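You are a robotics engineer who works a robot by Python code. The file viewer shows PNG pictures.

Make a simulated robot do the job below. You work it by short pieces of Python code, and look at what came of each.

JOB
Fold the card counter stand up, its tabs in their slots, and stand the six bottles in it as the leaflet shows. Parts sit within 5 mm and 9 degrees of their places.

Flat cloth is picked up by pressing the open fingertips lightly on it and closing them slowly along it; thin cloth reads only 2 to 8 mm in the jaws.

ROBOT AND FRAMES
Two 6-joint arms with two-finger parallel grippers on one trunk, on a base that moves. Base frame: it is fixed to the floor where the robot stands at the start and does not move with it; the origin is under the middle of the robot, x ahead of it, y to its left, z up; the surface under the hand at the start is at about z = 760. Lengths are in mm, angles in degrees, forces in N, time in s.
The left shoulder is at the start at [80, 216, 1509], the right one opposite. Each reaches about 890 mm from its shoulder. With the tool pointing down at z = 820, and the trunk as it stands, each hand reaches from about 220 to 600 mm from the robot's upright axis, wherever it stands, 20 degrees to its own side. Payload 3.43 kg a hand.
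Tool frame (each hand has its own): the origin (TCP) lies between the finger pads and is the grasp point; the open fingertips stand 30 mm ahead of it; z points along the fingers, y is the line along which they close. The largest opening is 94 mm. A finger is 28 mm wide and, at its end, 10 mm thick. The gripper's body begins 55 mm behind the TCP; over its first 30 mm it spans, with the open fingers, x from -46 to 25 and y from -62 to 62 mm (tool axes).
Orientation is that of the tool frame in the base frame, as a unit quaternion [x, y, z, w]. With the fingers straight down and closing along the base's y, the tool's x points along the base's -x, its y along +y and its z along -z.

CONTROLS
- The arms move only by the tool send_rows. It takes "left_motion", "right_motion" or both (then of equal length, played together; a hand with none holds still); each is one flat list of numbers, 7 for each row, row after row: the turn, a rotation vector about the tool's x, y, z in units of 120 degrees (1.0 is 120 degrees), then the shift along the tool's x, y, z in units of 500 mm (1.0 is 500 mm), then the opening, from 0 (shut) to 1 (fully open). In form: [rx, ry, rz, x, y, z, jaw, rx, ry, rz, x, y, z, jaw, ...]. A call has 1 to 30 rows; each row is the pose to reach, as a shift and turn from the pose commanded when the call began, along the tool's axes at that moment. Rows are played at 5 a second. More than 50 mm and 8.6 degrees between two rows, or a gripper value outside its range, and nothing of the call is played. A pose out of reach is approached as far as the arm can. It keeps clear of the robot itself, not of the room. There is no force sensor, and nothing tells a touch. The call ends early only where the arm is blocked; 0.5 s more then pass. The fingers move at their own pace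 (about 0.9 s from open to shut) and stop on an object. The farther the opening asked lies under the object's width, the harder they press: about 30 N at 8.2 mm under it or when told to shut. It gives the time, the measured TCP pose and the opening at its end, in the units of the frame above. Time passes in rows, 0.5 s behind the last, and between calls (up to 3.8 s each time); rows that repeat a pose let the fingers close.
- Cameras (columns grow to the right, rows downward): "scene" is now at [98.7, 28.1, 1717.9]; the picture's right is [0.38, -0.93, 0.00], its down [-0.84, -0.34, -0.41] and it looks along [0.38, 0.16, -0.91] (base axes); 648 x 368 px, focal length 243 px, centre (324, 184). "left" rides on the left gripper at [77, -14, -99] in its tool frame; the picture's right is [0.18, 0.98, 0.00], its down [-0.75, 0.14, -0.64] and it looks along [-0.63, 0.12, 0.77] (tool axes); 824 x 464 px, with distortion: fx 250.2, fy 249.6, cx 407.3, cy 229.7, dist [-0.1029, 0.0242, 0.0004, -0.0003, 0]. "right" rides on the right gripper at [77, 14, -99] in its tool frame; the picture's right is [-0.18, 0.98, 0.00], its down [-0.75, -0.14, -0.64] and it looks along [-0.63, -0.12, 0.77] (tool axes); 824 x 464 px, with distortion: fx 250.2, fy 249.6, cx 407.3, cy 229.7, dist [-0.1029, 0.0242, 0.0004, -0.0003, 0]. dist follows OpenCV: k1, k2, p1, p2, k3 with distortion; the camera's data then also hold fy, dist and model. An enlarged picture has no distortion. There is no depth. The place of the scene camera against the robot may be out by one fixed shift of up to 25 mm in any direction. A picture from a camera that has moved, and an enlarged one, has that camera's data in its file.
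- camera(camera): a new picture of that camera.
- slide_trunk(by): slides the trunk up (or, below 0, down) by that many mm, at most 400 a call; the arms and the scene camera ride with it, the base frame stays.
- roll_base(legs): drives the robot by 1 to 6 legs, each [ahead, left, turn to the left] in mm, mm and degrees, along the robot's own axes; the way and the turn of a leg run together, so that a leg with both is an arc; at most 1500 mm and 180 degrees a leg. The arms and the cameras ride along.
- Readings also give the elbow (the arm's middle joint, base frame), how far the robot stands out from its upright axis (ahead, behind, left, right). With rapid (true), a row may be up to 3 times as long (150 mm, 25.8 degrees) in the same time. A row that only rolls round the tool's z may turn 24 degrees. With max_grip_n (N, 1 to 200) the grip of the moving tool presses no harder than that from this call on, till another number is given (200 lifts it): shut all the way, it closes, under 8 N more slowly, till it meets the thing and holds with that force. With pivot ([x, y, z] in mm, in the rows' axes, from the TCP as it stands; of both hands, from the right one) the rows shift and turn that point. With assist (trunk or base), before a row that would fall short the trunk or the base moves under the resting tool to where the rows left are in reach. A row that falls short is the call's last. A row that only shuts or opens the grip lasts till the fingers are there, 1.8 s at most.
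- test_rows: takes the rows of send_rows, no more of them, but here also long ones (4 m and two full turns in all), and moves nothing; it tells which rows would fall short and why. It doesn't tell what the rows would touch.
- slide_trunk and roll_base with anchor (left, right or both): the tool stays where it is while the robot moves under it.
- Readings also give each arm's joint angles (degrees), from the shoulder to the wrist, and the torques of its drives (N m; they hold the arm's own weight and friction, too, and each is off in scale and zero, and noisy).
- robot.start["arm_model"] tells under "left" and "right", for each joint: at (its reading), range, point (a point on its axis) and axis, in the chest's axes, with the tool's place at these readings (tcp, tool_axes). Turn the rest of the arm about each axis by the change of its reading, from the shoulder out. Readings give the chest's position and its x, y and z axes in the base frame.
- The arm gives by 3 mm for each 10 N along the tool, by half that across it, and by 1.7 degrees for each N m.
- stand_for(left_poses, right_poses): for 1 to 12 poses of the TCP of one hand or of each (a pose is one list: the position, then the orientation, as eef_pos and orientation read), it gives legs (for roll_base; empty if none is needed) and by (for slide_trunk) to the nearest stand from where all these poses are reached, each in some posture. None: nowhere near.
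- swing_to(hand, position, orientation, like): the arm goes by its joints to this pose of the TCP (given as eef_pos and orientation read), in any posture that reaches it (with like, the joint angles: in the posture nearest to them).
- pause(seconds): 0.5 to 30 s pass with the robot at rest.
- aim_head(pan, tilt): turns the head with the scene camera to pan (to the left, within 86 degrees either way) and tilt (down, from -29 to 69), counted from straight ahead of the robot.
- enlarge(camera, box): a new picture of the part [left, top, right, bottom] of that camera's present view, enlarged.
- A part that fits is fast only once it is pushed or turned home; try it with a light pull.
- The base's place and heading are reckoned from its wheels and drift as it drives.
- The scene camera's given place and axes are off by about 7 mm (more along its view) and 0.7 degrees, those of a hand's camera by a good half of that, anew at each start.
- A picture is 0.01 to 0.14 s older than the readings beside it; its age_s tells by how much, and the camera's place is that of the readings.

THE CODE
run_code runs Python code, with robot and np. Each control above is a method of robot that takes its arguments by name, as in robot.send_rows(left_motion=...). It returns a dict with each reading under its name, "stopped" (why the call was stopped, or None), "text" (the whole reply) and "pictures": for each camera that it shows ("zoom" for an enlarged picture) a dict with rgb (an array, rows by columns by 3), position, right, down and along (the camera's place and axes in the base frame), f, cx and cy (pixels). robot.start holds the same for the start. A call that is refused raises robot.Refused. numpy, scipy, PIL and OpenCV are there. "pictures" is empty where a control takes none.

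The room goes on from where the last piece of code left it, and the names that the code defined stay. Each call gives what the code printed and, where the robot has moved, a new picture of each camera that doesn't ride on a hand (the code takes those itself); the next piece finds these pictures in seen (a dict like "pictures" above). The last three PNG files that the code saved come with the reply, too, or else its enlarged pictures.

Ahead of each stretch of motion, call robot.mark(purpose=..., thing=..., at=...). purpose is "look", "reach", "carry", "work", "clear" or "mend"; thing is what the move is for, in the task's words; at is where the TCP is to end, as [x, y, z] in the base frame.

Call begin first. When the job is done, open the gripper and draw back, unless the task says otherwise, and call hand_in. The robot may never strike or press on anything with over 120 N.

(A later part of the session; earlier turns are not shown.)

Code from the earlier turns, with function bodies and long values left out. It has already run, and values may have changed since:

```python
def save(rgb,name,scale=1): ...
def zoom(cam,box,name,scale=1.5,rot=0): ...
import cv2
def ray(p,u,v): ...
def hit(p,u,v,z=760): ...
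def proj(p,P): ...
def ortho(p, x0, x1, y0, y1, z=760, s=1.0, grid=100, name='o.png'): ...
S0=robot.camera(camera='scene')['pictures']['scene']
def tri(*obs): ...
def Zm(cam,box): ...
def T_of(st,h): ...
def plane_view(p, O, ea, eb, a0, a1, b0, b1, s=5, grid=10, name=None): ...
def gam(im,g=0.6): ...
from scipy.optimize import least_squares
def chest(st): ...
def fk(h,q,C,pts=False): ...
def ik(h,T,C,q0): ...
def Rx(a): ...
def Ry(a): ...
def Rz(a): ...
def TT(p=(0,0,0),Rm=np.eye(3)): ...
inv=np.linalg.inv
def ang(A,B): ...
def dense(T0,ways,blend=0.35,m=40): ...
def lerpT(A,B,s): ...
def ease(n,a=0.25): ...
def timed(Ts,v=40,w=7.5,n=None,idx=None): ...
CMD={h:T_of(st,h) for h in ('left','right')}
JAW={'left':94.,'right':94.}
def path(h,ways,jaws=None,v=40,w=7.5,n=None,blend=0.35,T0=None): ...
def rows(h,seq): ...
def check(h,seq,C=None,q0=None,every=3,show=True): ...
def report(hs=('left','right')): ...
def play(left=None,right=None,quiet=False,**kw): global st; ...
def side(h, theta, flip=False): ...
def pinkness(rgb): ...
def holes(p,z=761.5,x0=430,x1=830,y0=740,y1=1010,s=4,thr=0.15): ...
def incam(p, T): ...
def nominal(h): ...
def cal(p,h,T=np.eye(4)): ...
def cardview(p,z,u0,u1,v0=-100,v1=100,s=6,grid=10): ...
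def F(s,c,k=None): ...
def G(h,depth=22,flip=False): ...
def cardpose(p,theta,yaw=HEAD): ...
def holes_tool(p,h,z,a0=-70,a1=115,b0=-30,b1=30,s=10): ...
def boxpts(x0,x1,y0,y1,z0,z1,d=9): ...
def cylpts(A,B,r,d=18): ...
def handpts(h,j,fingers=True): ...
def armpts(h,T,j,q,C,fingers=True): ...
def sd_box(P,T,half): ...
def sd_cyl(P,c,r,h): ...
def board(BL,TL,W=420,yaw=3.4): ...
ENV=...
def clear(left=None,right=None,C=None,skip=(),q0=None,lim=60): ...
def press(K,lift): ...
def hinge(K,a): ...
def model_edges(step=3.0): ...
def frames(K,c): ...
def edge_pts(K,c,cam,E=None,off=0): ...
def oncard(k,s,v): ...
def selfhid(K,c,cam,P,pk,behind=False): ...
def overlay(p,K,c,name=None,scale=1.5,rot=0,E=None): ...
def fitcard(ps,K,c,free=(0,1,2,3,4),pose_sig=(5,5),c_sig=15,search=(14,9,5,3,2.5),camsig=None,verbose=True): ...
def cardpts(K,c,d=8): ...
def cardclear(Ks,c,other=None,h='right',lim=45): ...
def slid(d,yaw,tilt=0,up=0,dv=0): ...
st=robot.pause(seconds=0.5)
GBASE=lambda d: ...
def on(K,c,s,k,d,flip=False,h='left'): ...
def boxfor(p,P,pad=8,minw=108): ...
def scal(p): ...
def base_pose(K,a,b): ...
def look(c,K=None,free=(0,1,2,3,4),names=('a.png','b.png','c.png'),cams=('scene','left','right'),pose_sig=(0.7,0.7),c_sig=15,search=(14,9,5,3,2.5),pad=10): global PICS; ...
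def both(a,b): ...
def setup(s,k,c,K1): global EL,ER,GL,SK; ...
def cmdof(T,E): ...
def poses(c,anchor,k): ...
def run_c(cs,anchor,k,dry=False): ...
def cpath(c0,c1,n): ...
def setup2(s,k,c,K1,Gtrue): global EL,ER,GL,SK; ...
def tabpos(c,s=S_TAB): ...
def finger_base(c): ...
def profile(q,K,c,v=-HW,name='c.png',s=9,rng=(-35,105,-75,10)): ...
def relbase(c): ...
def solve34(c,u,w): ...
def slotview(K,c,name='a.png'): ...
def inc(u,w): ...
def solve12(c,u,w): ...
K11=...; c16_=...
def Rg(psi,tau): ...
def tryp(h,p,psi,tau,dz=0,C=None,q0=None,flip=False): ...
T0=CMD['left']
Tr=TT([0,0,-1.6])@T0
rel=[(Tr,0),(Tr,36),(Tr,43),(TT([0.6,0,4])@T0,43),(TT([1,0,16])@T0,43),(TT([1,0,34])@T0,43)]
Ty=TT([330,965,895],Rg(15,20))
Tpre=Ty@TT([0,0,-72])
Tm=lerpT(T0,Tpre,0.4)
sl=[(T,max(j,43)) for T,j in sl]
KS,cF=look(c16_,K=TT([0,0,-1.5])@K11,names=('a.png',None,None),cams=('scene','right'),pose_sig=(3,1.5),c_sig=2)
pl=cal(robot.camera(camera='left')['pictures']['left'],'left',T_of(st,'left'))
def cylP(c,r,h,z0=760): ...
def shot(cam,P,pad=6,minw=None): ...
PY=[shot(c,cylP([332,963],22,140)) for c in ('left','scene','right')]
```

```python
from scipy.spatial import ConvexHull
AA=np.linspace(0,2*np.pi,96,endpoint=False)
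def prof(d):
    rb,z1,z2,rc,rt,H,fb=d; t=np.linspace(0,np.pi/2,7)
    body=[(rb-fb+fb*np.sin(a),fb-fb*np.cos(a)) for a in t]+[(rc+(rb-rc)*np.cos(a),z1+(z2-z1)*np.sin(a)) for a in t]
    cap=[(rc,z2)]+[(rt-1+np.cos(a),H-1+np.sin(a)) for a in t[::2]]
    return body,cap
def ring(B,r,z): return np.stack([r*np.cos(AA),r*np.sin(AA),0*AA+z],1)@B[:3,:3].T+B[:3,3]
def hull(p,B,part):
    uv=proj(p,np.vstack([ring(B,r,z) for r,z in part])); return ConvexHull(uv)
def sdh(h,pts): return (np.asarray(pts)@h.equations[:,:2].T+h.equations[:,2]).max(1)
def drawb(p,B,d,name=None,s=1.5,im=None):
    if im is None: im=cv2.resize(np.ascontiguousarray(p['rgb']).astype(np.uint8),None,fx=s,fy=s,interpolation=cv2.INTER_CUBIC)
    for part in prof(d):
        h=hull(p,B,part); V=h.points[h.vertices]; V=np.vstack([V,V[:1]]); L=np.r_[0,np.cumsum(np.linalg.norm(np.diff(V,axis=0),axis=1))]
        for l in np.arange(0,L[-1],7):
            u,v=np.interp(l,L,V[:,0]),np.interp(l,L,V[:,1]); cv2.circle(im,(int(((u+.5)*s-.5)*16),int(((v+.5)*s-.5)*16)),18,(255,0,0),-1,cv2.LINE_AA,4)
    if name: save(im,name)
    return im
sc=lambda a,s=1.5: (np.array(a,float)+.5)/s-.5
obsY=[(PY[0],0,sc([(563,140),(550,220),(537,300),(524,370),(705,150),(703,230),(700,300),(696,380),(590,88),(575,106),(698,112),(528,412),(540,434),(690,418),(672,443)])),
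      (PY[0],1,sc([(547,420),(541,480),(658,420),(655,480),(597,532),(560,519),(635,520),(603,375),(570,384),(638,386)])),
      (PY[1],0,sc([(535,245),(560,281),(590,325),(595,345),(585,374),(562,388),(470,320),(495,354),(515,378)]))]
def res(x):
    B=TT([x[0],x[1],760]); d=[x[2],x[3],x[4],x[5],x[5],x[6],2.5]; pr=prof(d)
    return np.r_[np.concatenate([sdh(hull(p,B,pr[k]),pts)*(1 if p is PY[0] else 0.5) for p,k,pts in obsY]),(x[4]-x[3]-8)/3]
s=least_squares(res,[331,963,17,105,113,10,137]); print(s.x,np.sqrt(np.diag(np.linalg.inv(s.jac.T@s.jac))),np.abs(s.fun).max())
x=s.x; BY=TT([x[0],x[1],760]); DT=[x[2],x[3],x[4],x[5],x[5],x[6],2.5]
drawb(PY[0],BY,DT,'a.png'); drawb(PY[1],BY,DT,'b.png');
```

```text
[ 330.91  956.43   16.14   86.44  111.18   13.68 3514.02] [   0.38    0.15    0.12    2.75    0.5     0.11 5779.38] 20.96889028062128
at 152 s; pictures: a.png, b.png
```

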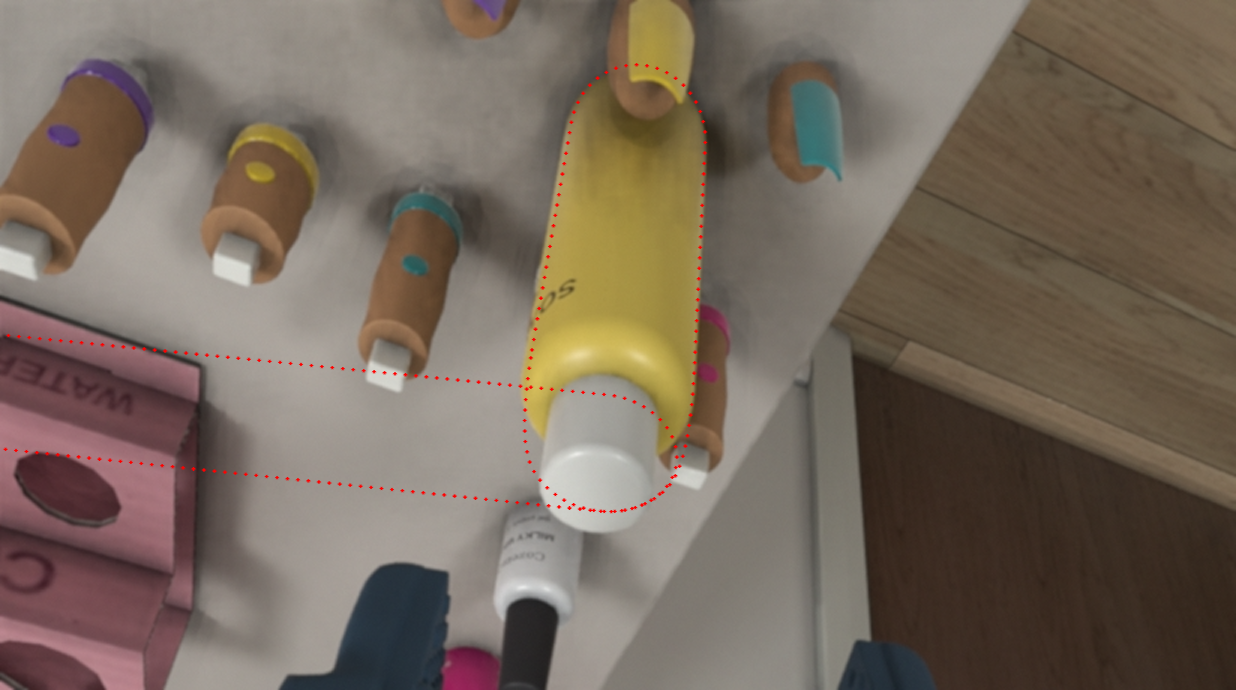

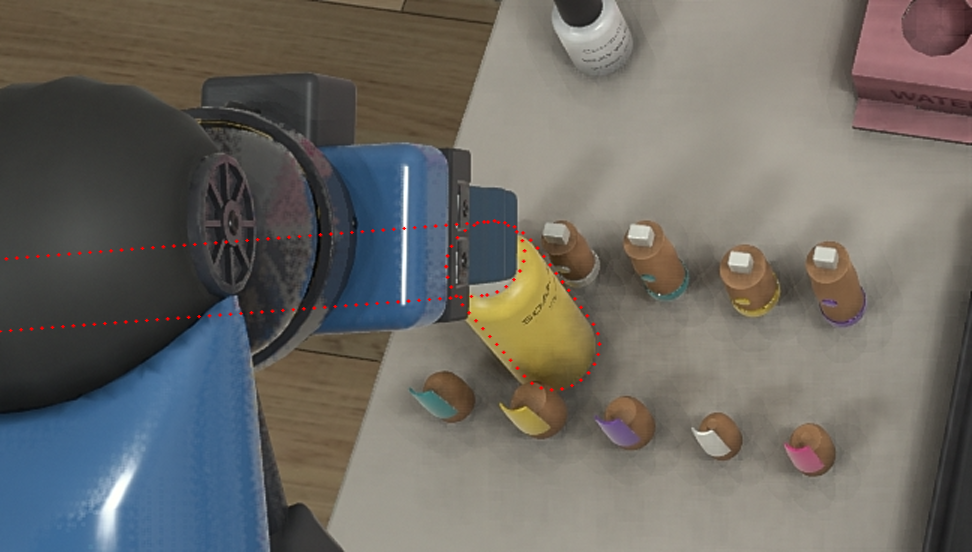

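```python
s=least_squares(res,[333,957,16.5,90,98,10,120],bounds=([300,930,14,70,75,7,100],[360,990,19,115,125,13,150])); print(s.x,np.sqrt(np.diag(np.linalg.inv(s.jac.T@s.jac))),np.abs(s.fun).max(),s.fun.round(1))
x=s.x; BY=TT([x[0],x[1],760]); DT=[x[2],x[3],x[4],x[5],x[5],x[6],2.5]
drawb(PY[0],BY,DT,'a.png'); drawb(PY[1],BY,DT,'b.png');
```

```text
[331.79 956.51  16.71  90.55 100.71  10.39 119.75] [0.37 0.14 0.13 1.22 0.58 0.14 0.52] 2.9025967745013546 [ 1.2  0.5 -0.2  0.4 -0.4  0.8  1.   0.8 -2.4 -0.9 -1.2  0.2 -0.4  1.  -0.9  2.1  0.2 -1.  -0.5  0.6  0.8 -1.6 -0.1 -0.2 -0.1 -1.2 -1.6 -2.1 -2.  -0.5  0.1
  1.5  2.7  2.9  0.7]
at 152 s; pictures: a.png, b.png
```

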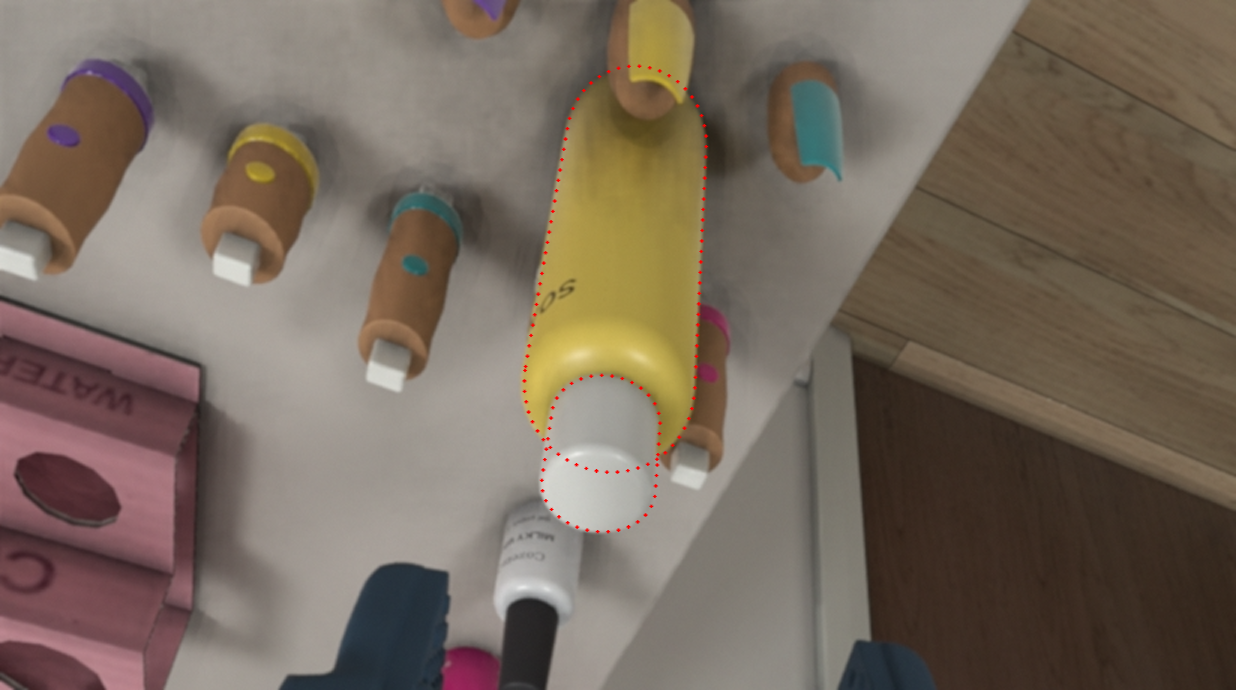

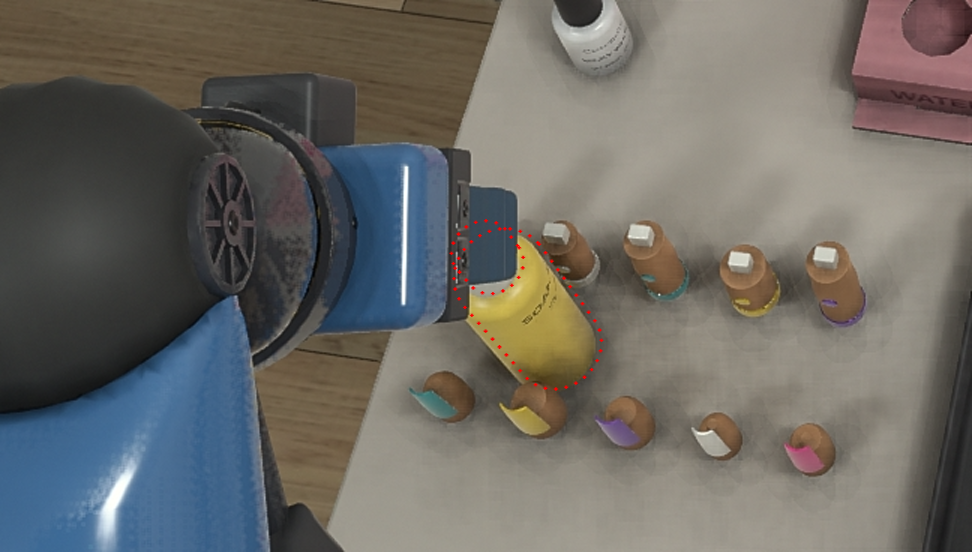

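```python
def grasp(xy,z,psi,tau,d=21): return TT([xy[0],xy[1],z],Rg(psi,tau))@TT([0,0,-d])
Ty=grasp(BY[:2,3],873,15,20)
sl=path('left',[Ty@TT([0,0,-30]),Ty],jaws=[48,40],n=6)
clear(sl,skip=('yellow',))
robot.mark(purpose='reach',thing='yellow bottle',at=list(map(float,Ty[:3,3])))
play(left=sl)
P2=shot('left',cylP([332,957],22,125))
drawb(P2,BY,DT,'a.png'); print(inv(T_of(st,'left'))@np.r_[BY[:2,3],872,1])
```

```text
rows 6 joint margin {'left': 7, 'right': 19} steps {'left': (16, np.float64(0.0)), 'right': (0, np.float64(0.0))} near {('right', 'counter'): (38, 5), ('left', 'fingers'): (30, 5)}
clock 154.3 rows 6
left at [324.9 954.3 891.3] off [ 0.05 -0.35 -1.43] rot off [-0.07  0.   -0.07] jaw 40.3 q [14.0, -25.3, 0.0, 127.3, 1.0, -82.0, -2.7]
[-0.2   0.38 20.61  1.  ]
at 154 s; pictures: scene, a.png
```

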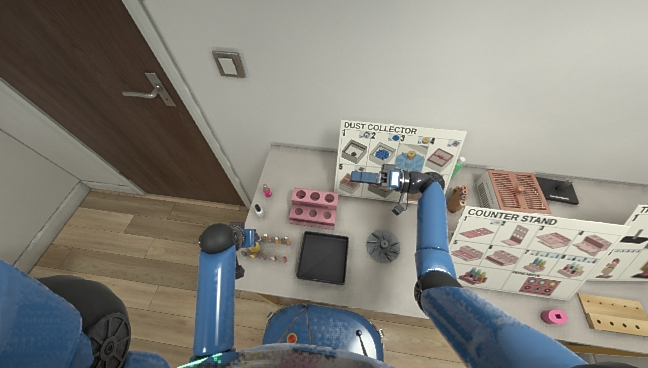

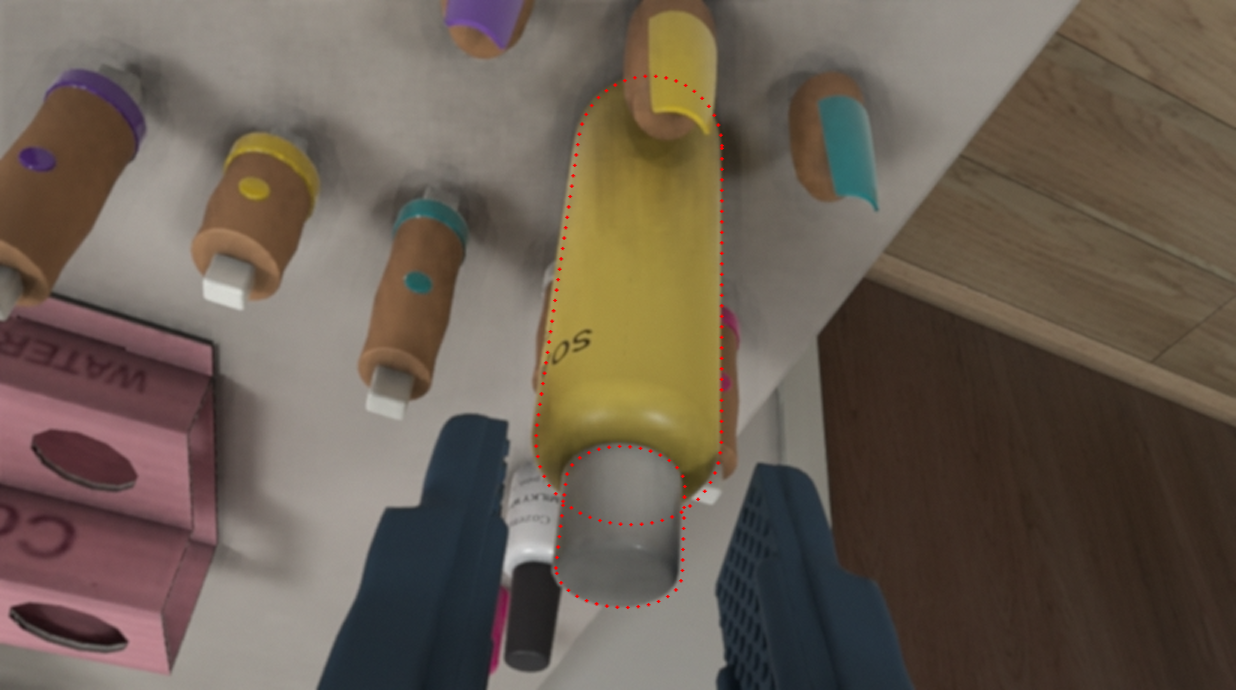

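```python
robot.mark(purpose='reach',thing='yellow bottle',at=list(map(float,Ty[:3,3])))
play(left=[(CMD['left'],0)],max_grip_n=25)
TL=T_of(st,'left'); BL=inv(TL)@BY      # bottle in the left tool
def hole(row,v,K=None):
    K=KS if K is None else K
    return (K@F(0 if row==0 else 88.6,cF)@np.r_[0,v,-1.2,1])[:3]
def bpose(p,yaw): return TT(p,Rz(yaw))
hp=hole(0,-54.3); print(hp)
Tover=bpose(hp+[0,0,12],-25)@inv(BL)
T0=CMD['left']
W=[TT([3,0,35])@T0,TT([6,-2,88])@T0,TT([0,0,14])@lerpT(TT([6,-2,88])@T0,Tover,0.88),Tover]
sl=[(T,0) for T,_ in path('left',W,v=40,blend=0.3)]
Trav=TT([395,455,1005],Rg(0,22))
Tm=lerpT(CMD['right'],Trav,0.5); Tm[:3,3]=[470,555,1010]
sr=path('right',[Tm,Trav],jaws=[35,50],v=40)
clear(sl,sr,skip=('yellow',)); check('left',sl,every=2); check('right',sr)
for T,_ in sl: print((T@BL)[:3,3].round(1),end=' ')
```

```text
clock 155.3 rows 1
left at [325.3 954.2 891.4] off [ 0.45 -0.45 -1.33] rot off [-0.05  0.02 -0.19] jaw 19.6 q [13.9, -25.2, 0.0, 127.2, 0.9, -82.1, -2.6]
[550.58 732.27 823.24]
rows 16 joint margin {'left': 8, 'right': 6} steps {'left': (39, np.float64(3.2)), 'right': (20, np.float64(7.3))} near {('left', 'fingers'): (37, 0), ('right', 'counter'): (19, 3)}
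left 0 tcp [325. 955. 900.] q [ 14. -25. 129.   1. -84.  -2.] err 0.0 mar 18 elb [ -45.  842. 1054.] wr [ 258.  936. 1093.]
left 2 tcp [329. 954. 953.] q [ 13. -22. 137.   1. -94.  -2.] err 0.0 mar 10 elb [ -30.  847. 1049.] wr [ 262.  936. 1146.]
left 4 tcp [369. 913. 981.] q [   2.  -15.  137.   -2. -102.    4.] err 0.0 mar 10 elb [  12.  872. 1038.] wr [ 300.  900. 1174.]
left 6 tcp [423. 858. 982.] q [  -9.   -6.  129.   -3. -103.    8.] err 0.0 mar 12 elb [  67.  877. 1034.] wr [ 353.  853. 1174.]
left 8 tcp [477. 802. 982.] q [ -16.    3.  119.   -3. -102.    9.] err 0.0 mar 13 elb [ 124.  865. 1038.] wr [ 407.  805. 1175.]
left 10 tcp [526. 751. 977.] q [-20.  12. 107.  -3. -99.   8.] err 0.0 mar 16 elb [ 173.  846. 1050.] wr [ 457.  761. 1170.]
left 12 tcp [544. 733. 967.] q [-22.  14. 101.  -3. -96.   7.] err 0.0 mar 19 elb [ 187.  839. 1056.] wr [ 475.  745. 1159.]
right 0 tcp [ 538.  635. 1010.] q [  6.  17.  72.  88. -96. -29.] err 0.0 mar 19 elb [ 236.  442. 1062.] wr [ 552.  431. 1015.]
right 3 tcp [ 515.  608. 1010.] q [  9.   9.  91.  76. -94. -18.] err 0.0 mar 21 elb [ 186.  439. 1045.] wr [ 504.  410. 1063.]
right 6 tcp [ 481.  568. 1010.] q [ 11.   0. 113.  56. -97.  -7.] err 0.0 mar 18 elb [ 135.  442. 1036.] wr [ 439.  404. 1126.]
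right 9 tcp [ 446.  523. 1008.] q [  10.   -6.  128.   34. -102.   -1.] err 0.0 mar 13 elb [  94.  447. 1034.] wr [ 381.  417. 1172.]
right 12 tcp [ 410.  476. 1006.] q [   5.  -12.  138.   10. -104.    1.] err 0.0 mar 9 elb [  56.  448. 1036.] wr [ 335.  442. 1193.]
right 15 tcp [ 395.  455. 1005.] q [   1.  -15.  141.   -1. -104.    2.] err 0.0 mar 6 elb [  40.  445. 1038.] wr [ 318.  455. 1195.]
[332.  957.1 768.7] [333.7 957.1 788.3] [335.8 956.1 821.8] [348.9 943.1 849.4] [375.9 915.  849.7] [402.9 886.8 849.9] [429.8 858.7 850.1] [456.7 830.6 850.3] [483.6 802.5 850.6] [510.4 774.4 850.8] [533.3 750.4 845.9] [545.9 737.2 838.1] [550.6 732.3 835.2]
at 155 s; pictures: scene
```

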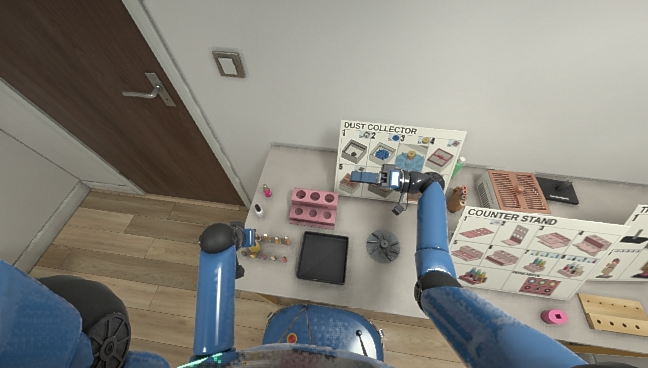

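```python
W=[TT([3,0,35])@T0,TT([5,0,92])@T0,TT([0,0,14])@lerpT(TT([5,0,92])@T0,Tover,0.88),Tover]
sl=[(T,0) for T,_ in path('left',W,v=38,blend=0.18)]
Trav=TT([400,475,1005],Rg(3.7,22))
Tm=lerpT(CMD['right'],Trav,0.55); Tm[:3,3]=[490,595,1015]
sr=path('right',[Tm,Trav],jaws=[35,50],n=15)
clear(sl,sr,skip=('yellow',))
for T,_ in sl[:6]: print((T@BL)[:3,3].round(1),end=' ')
robot.mark(purpose='carry',thing='yellow bottle',at=list(map(float,Tover[:3,3])))
play(sl,sr)
del ENV['yellow']
TL=T_of(st,'left'); B=TL@BL
P3=shot('left',cylP(hp,45,190)); P4=shot('scene',cylP(hp,60,190))
drawb(P3,B,DT,'a.png'); drawb(P4,B,DT,'b.png'); print(B[:3,3]-hp,B[:3,2])
```

```text
rows 15 joint margin {'left': 6, 'right': 7} steps {'left': (37, np.float64(3.0)), 'right': (29, np.float64(7.7))} near {('left', 'fingers'): (36, 0), ('right', 'counter'): (32, 2)}
[332.  957.1 768. ] [333.4 957.1 785.1] [335.  957.1 814.9] [338.  955.3 850.6] [363.1 929.2 853.1] [388.6 902.5 852.8] clock 158.9 rows 15
left at [542.8 732.9 966.9] off [-0.92 -0.02  0.26] rot off [-0.04 -0.27 -0.06] jaw 19.6 q [-21.7, 13.8, 0.0, 102.0, -2.7, -95.7, 7.2]
right at [ 401.3  475.5 1002.2] off [ 1.3  0.5 -2.8] rot off [ 0.2  -0.03  0.08] jaw 52.8 q [-2.2, -13.8, 0.0, 139.6, -0.6, -103.7, 1.8]
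[-0.31 -0.12 12.3 ] [-0.  0.  1.]
at 159 s; pictures: scene, a.png, b.png
```

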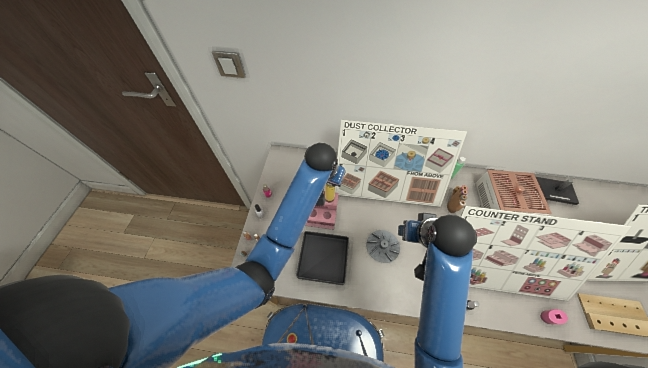

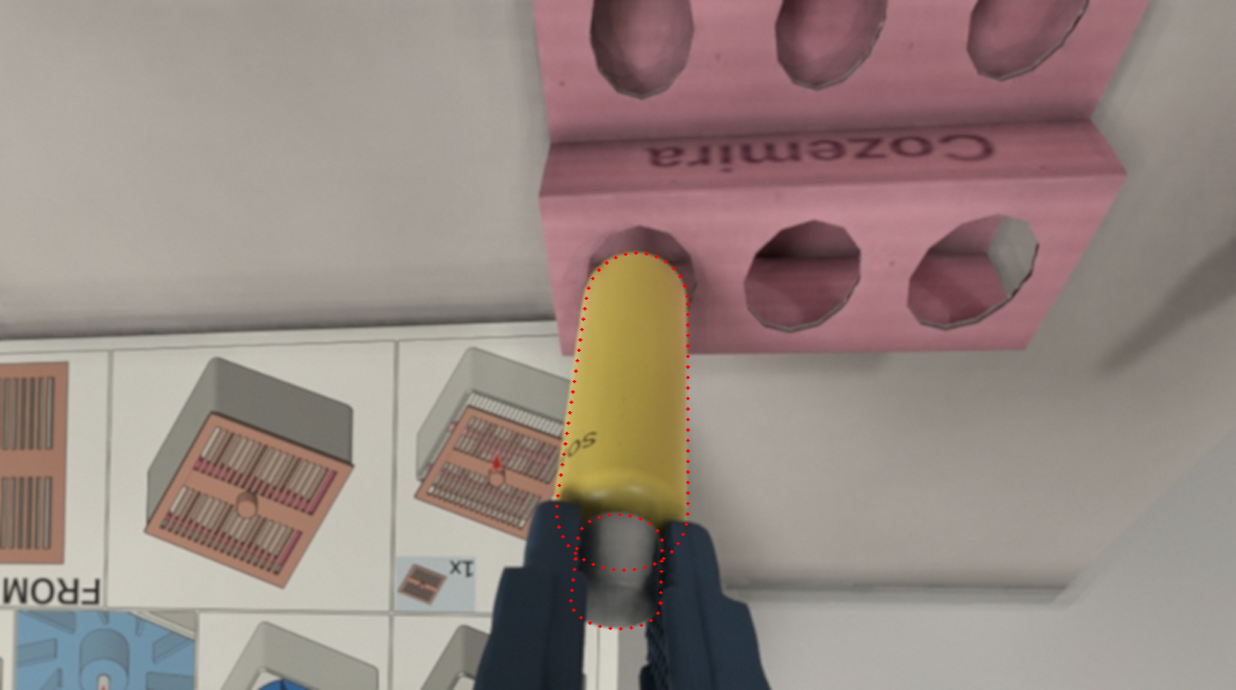

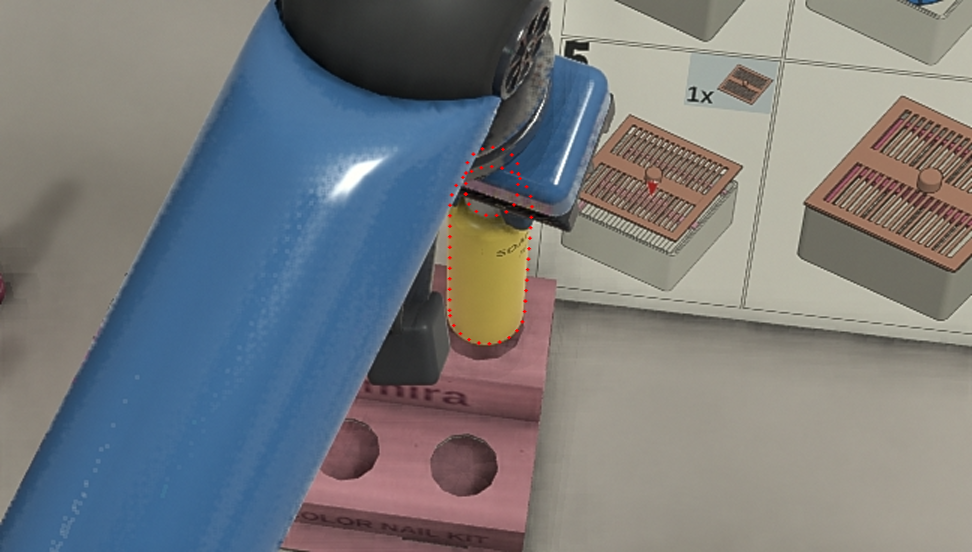

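```python
def standsee(cam,K=None,name=None,sig=(3,1.0),search=(9,5,3,2.5)):
    K=KS if K is None else K
    p=shot(cam,cardpts(K,cF),pad=8)
    K1,_,qs=fitcard([p],K,cF,free=(),pose_sig=sig,search=search)
    if name: overlay(qs[0],K1,cF,name,1.5)
    return K1,p
def holesee(p,K1,row,v):
    h=hole(row,v,K1); z=hole(row,v,KS)[2]; o=np.array(p['position']); return o+(h-o)*(z-o[2])/(h[2]-o[2])
K1_,p=standsee('left',name='a.png')
hs=holesee(p,K1_,0,-54.3); print(hs,hole(0,-54.3,K1_),B[:3,3]-hs)
```

```text
fit: pose shift [-1.4   0.57  0.82  0.28 -0.01  0.05] sd [0.12 0.09 0.17 0.14 0.2  0.08]
  creases [ 89.75  89.69  90.43 -89.19  90.58] sd [] rms 0.26 pts/panel [[5, 10, 42, 22, 19, 0]]
[551.56 732.94 823.24] [551.89 732.93 822.67] [-1.3  -0.79 12.3 ]
at 159 s; pictures: a.png
```

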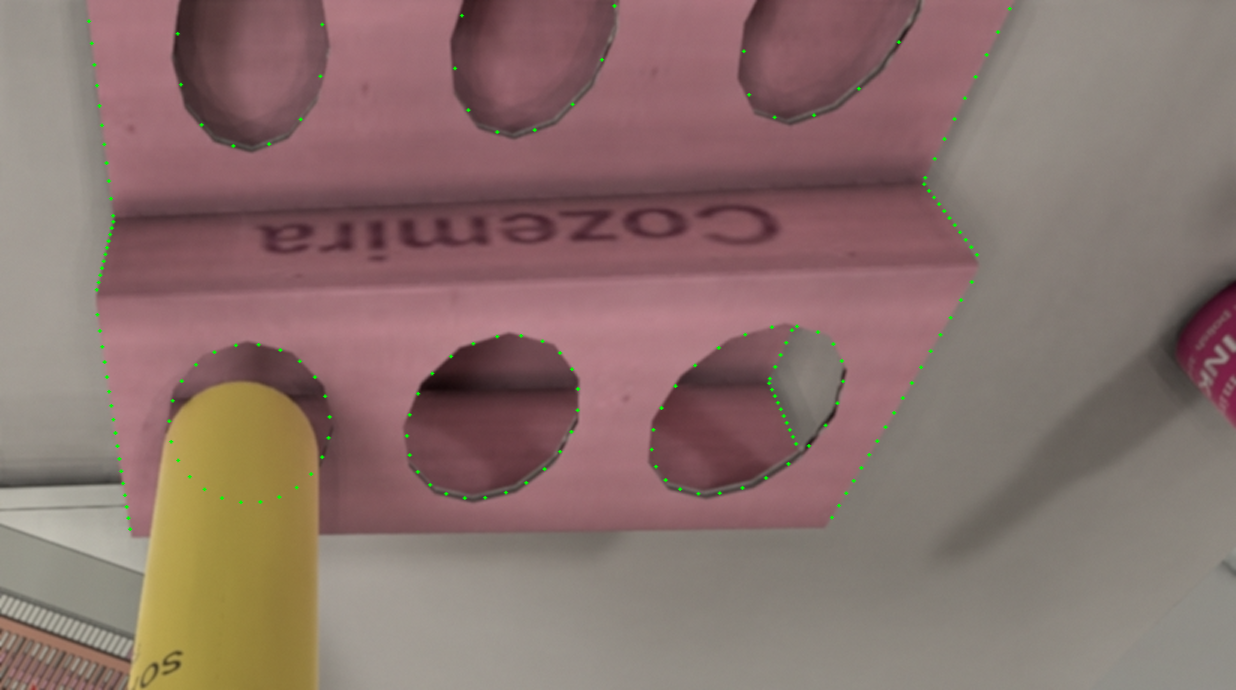

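```python
T0=CMD['left']
sl=[(TT([0.9,0.6,-4])@T0,0),(TT([1.2,0.8,-10])@T0,0),(TT([1.2,0.8,-16])@T0,0)]
robot.mark(purpose='carry',thing='yellow bottle',at=list(map(float,(TT([1.2,0.8,-72])@T0)[:3,3])))
play(left=sl)
B=T_of(st,'left')@BL
K1_,p=standsee('left'); hs=holesee(p,K1_,0,-54.3); print(B[:3,3]-hs)
P3=shot('left',cylP(hp,25,30,810)); drawb(P3,B,DT,'a.png');
```

```text
clock 160.0 rows 3
left at [544.4 732.9 950. ] off [-0.52 -0.82 -0.64] rot off [-0.04 -0.27 -0.06] jaw 19.6 q [-21.6, 13.2, 0.0, 99.8, -2.7, -92.9, 7.2]
fit: pose shift [-1.83 -0.38  1.38  0.29  0.01  0.14] sd [0.13 0.1  0.16 0.14 0.18 0.08]
  creases [ 89.75  89.69  90.43 -89.19  90.58] sd [] rms 0.26 pts/panel [[4, 11, 42, 22, 21, 0]]
[ 0.29  0.11 -4.6 ]
at 160 s; pictures: scene, a.png
```

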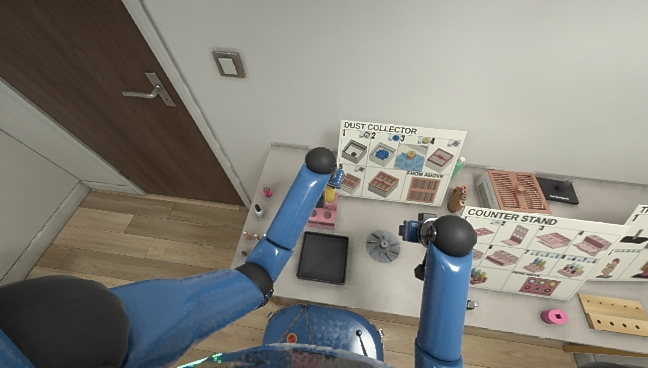

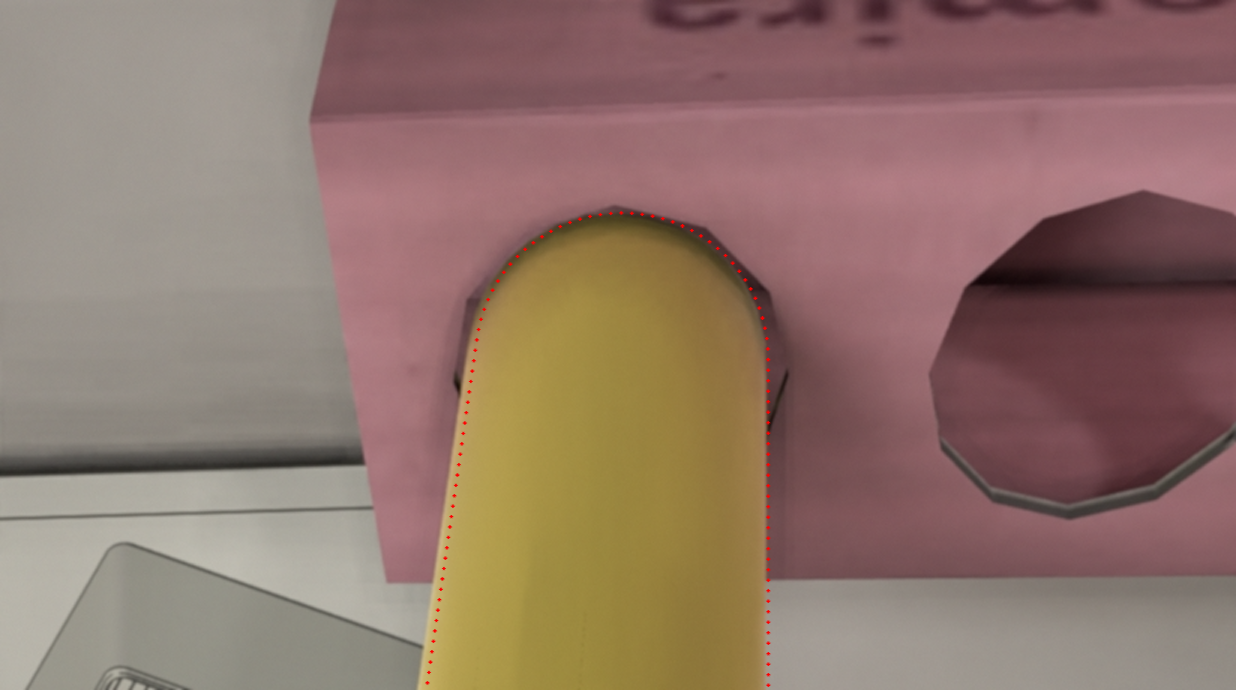

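```python
T0=CMD['left']; dz=762.6-B[2,3]
sl=[(TT([0,0.3*s,dz*s])@T0,0) for s in ease(7)]
robot.mark(purpose='carry',thing='yellow bottle',at=list(map(float,sl[-1][0][:3,3])))
play(left=sl)
B=T_of(st,'left')@BL
K1_,p=standsee('left',name='b.png'); hs=holesee(p,K1_,0,-54.3); print(B[:3,3],B[:3,3]-hs)
P3=shot('left',cylP(hp,25,70,810)); drawb(P3,B,DT,'a.png');
```

```text
clock 161.7 rows 7
left at [544.1 733.3 895.1] off [-0.82 -0.72  0.5 ] rot off [-0.04 -0.27 -0.06] jaw 19.6 q [-21.5, 11.3, 0.0, 92.0, -2.7, -83.3, 7.6]
fit: pose shift [-1.61 -0.49 -0.13  0.28  0.02  0.13] sd [0.12 0.14 0.16 0.19 0.15 0.1 ]
  creases [ 89.75  89.69  90.43 -89.19  90.58] sd [] rms 0.24 pts/panel [[0, 11, 43, 22, 29, 0]]
[551.56 732.55 763.73] [ -0.88   0.69 -59.5 ]
at 162 s; pictures: scene, b.png, a.png
```

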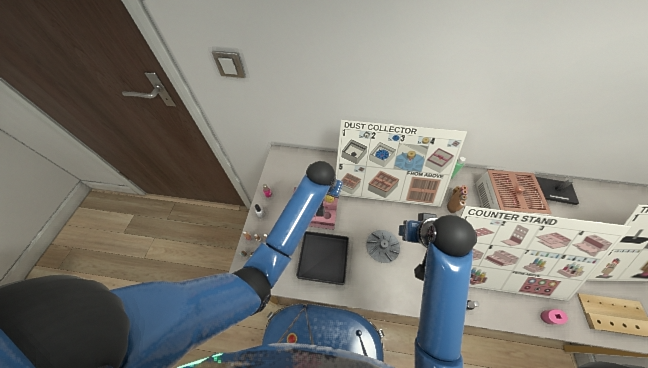

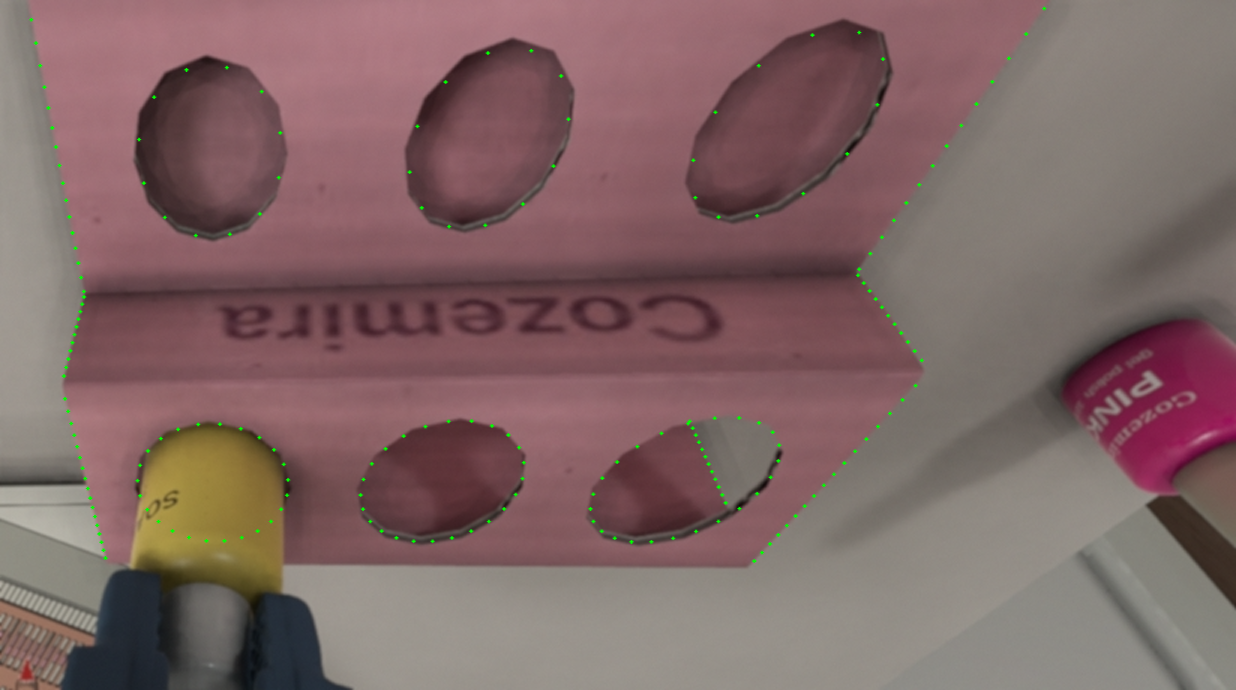

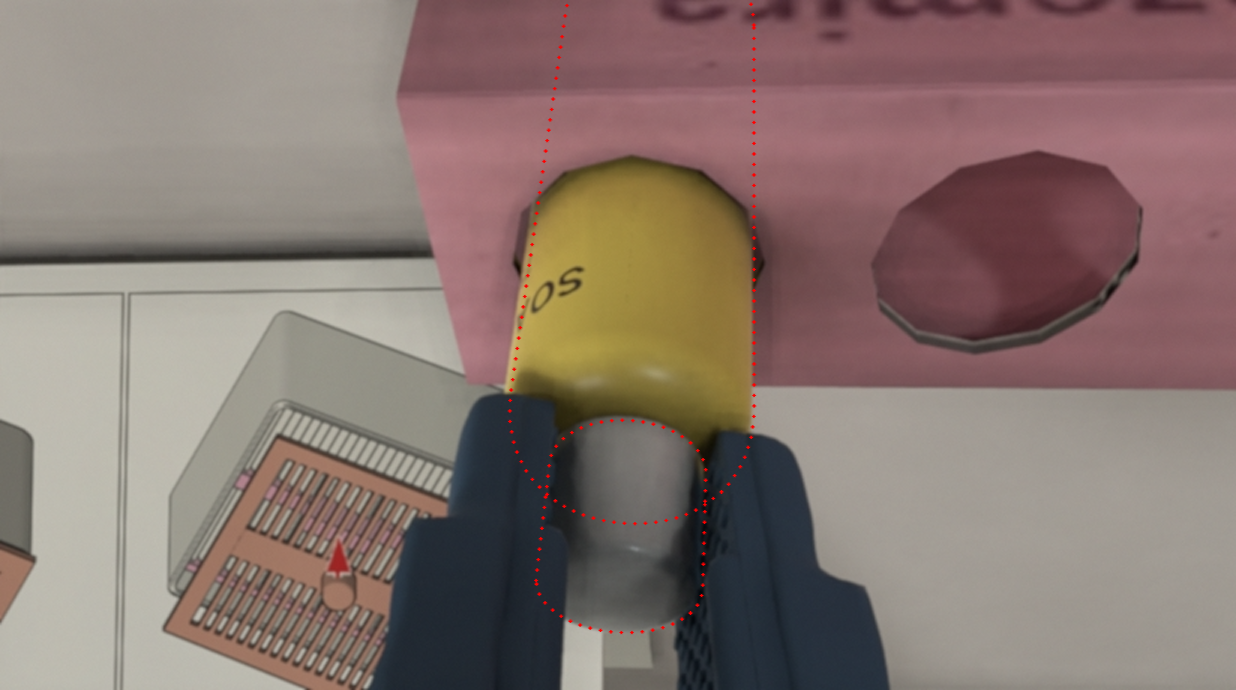

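```python
G1=scal(Zm('scene',[420,130,560,210])); save(G1['rgb'],'a.png',2)
full=scal(robot.camera(camera='scene')['pictures']['scene'])
pr_=cal(robot.camera(camera='right')['pictures']['right'],'right',T_of(st,'right')); save(pr_['rgb'],'b.png',1.5)
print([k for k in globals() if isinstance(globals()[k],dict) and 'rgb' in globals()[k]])
```

```text
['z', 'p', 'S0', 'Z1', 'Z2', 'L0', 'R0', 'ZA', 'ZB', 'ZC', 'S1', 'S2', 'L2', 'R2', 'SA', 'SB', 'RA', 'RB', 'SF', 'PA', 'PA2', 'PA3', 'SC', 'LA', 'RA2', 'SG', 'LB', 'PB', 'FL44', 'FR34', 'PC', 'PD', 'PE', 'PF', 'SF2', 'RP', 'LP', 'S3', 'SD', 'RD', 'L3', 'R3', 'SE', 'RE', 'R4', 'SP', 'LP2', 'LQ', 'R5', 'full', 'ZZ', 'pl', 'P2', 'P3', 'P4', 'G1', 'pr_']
at 162 s; pictures: a.png, b.png
```

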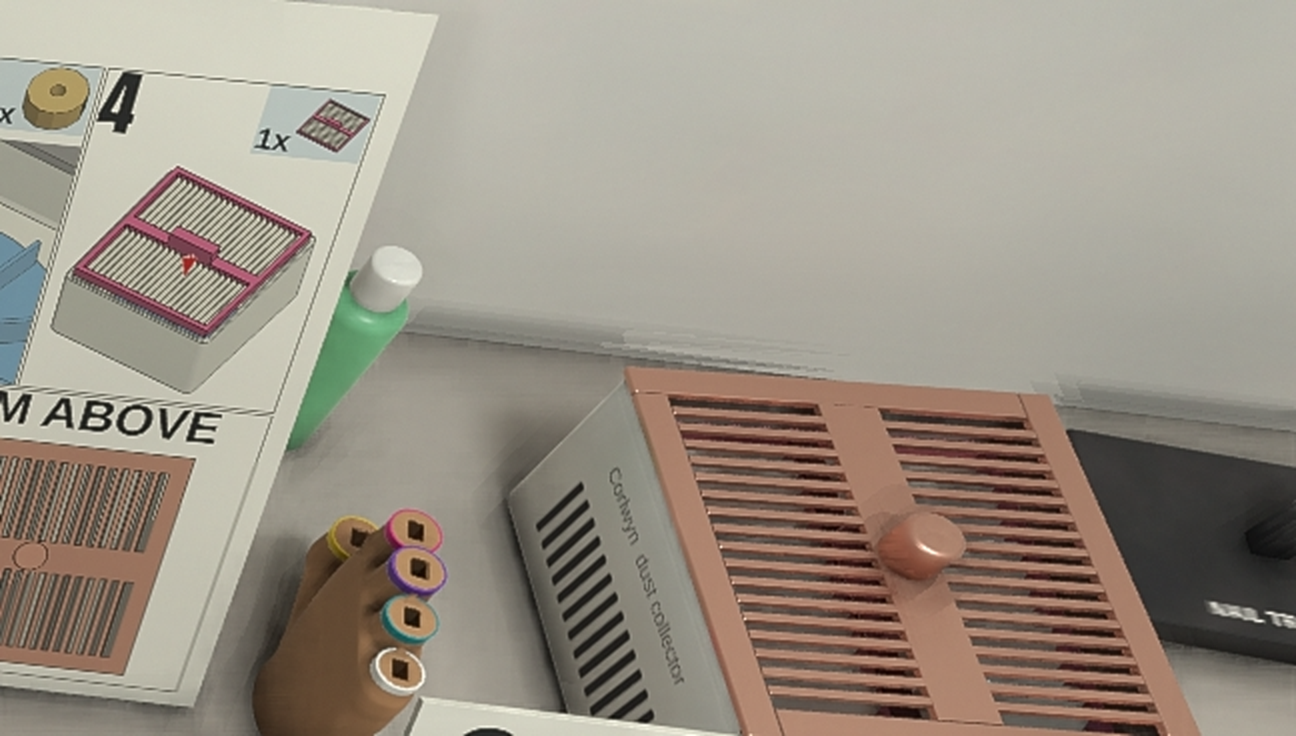

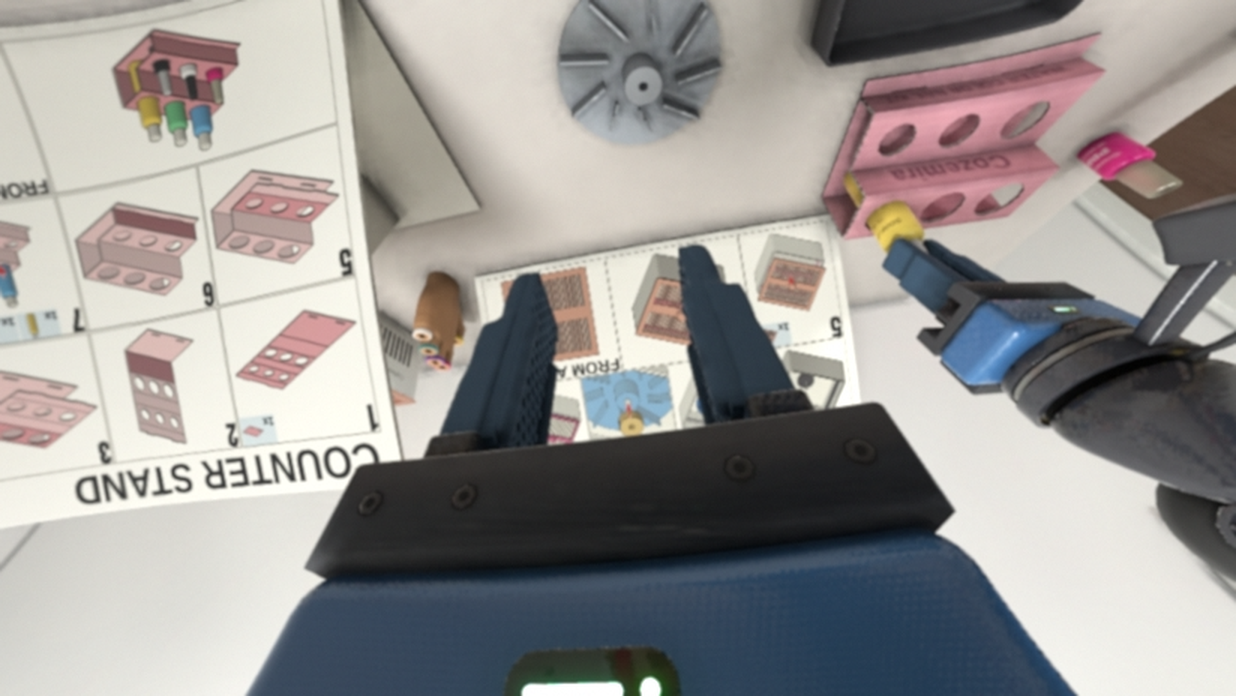

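```python
g=hit(G1,*sc((397,265),2),880); print('green',g)
c0=hit(G1,*sc((510,497),2),760); print('box far-left bottom',c0)
for z in (850,860,870,880): print(z,hit(G1,*sc((626,368),2),z).round(),hit(G1,*sc((1049,396),2),z).round(),hit(G1,*sc((413,528),2),z).round(),hit(G1,*sc((398,668),2),z).round())
print('hand base',hit(G1,*sc((305,690),2),760),'wall foot',hit(G1,*sc((420,333),2),760),'dust br',hit(G1,*sc((192,707),2),760),'dust tr',hit(G1,*sc((437,15),2),1036))
drawb(G1,TT([g[0],g[1],760]),DT,'a.png',2)
S=robot.start['pictures']['scene']; print(S['position'])
save(S0['rgb'],'b.png',2); print(S0['position'],S0['rgb'].shape)
```

```text
green [792.87 264.26 880.  ]
box far-left bottom [774.45 160.9  760.  ]
850 [783. 159. 850.] [804. -11. 850.] [683. 253. 850.] [617. 265. 850.]
860 [775. 165. 860.] [796.  -2. 860.] [676. 259. 860.] [610. 270. 860.]
870 [766. 172. 870.] [787.   6. 870.] [669. 264. 870.] [604. 275. 870.]
880 [758. 179. 880.] [778.  15. 880.] [662. 269. 880.] [598. 280. 880.]
hand base [654.69 257.85 760.  ] wall foot [861.04 192.28 760.  ] dust br [636.38 305.58 760.  ] dust tr [ 770.94  325.08 1036.  ]
[  98.7   28.1 1717.9]
[  98.7   28.1 1717.9] (368, 648, 3)
at 162 s; pictures: a.png, b.png
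```

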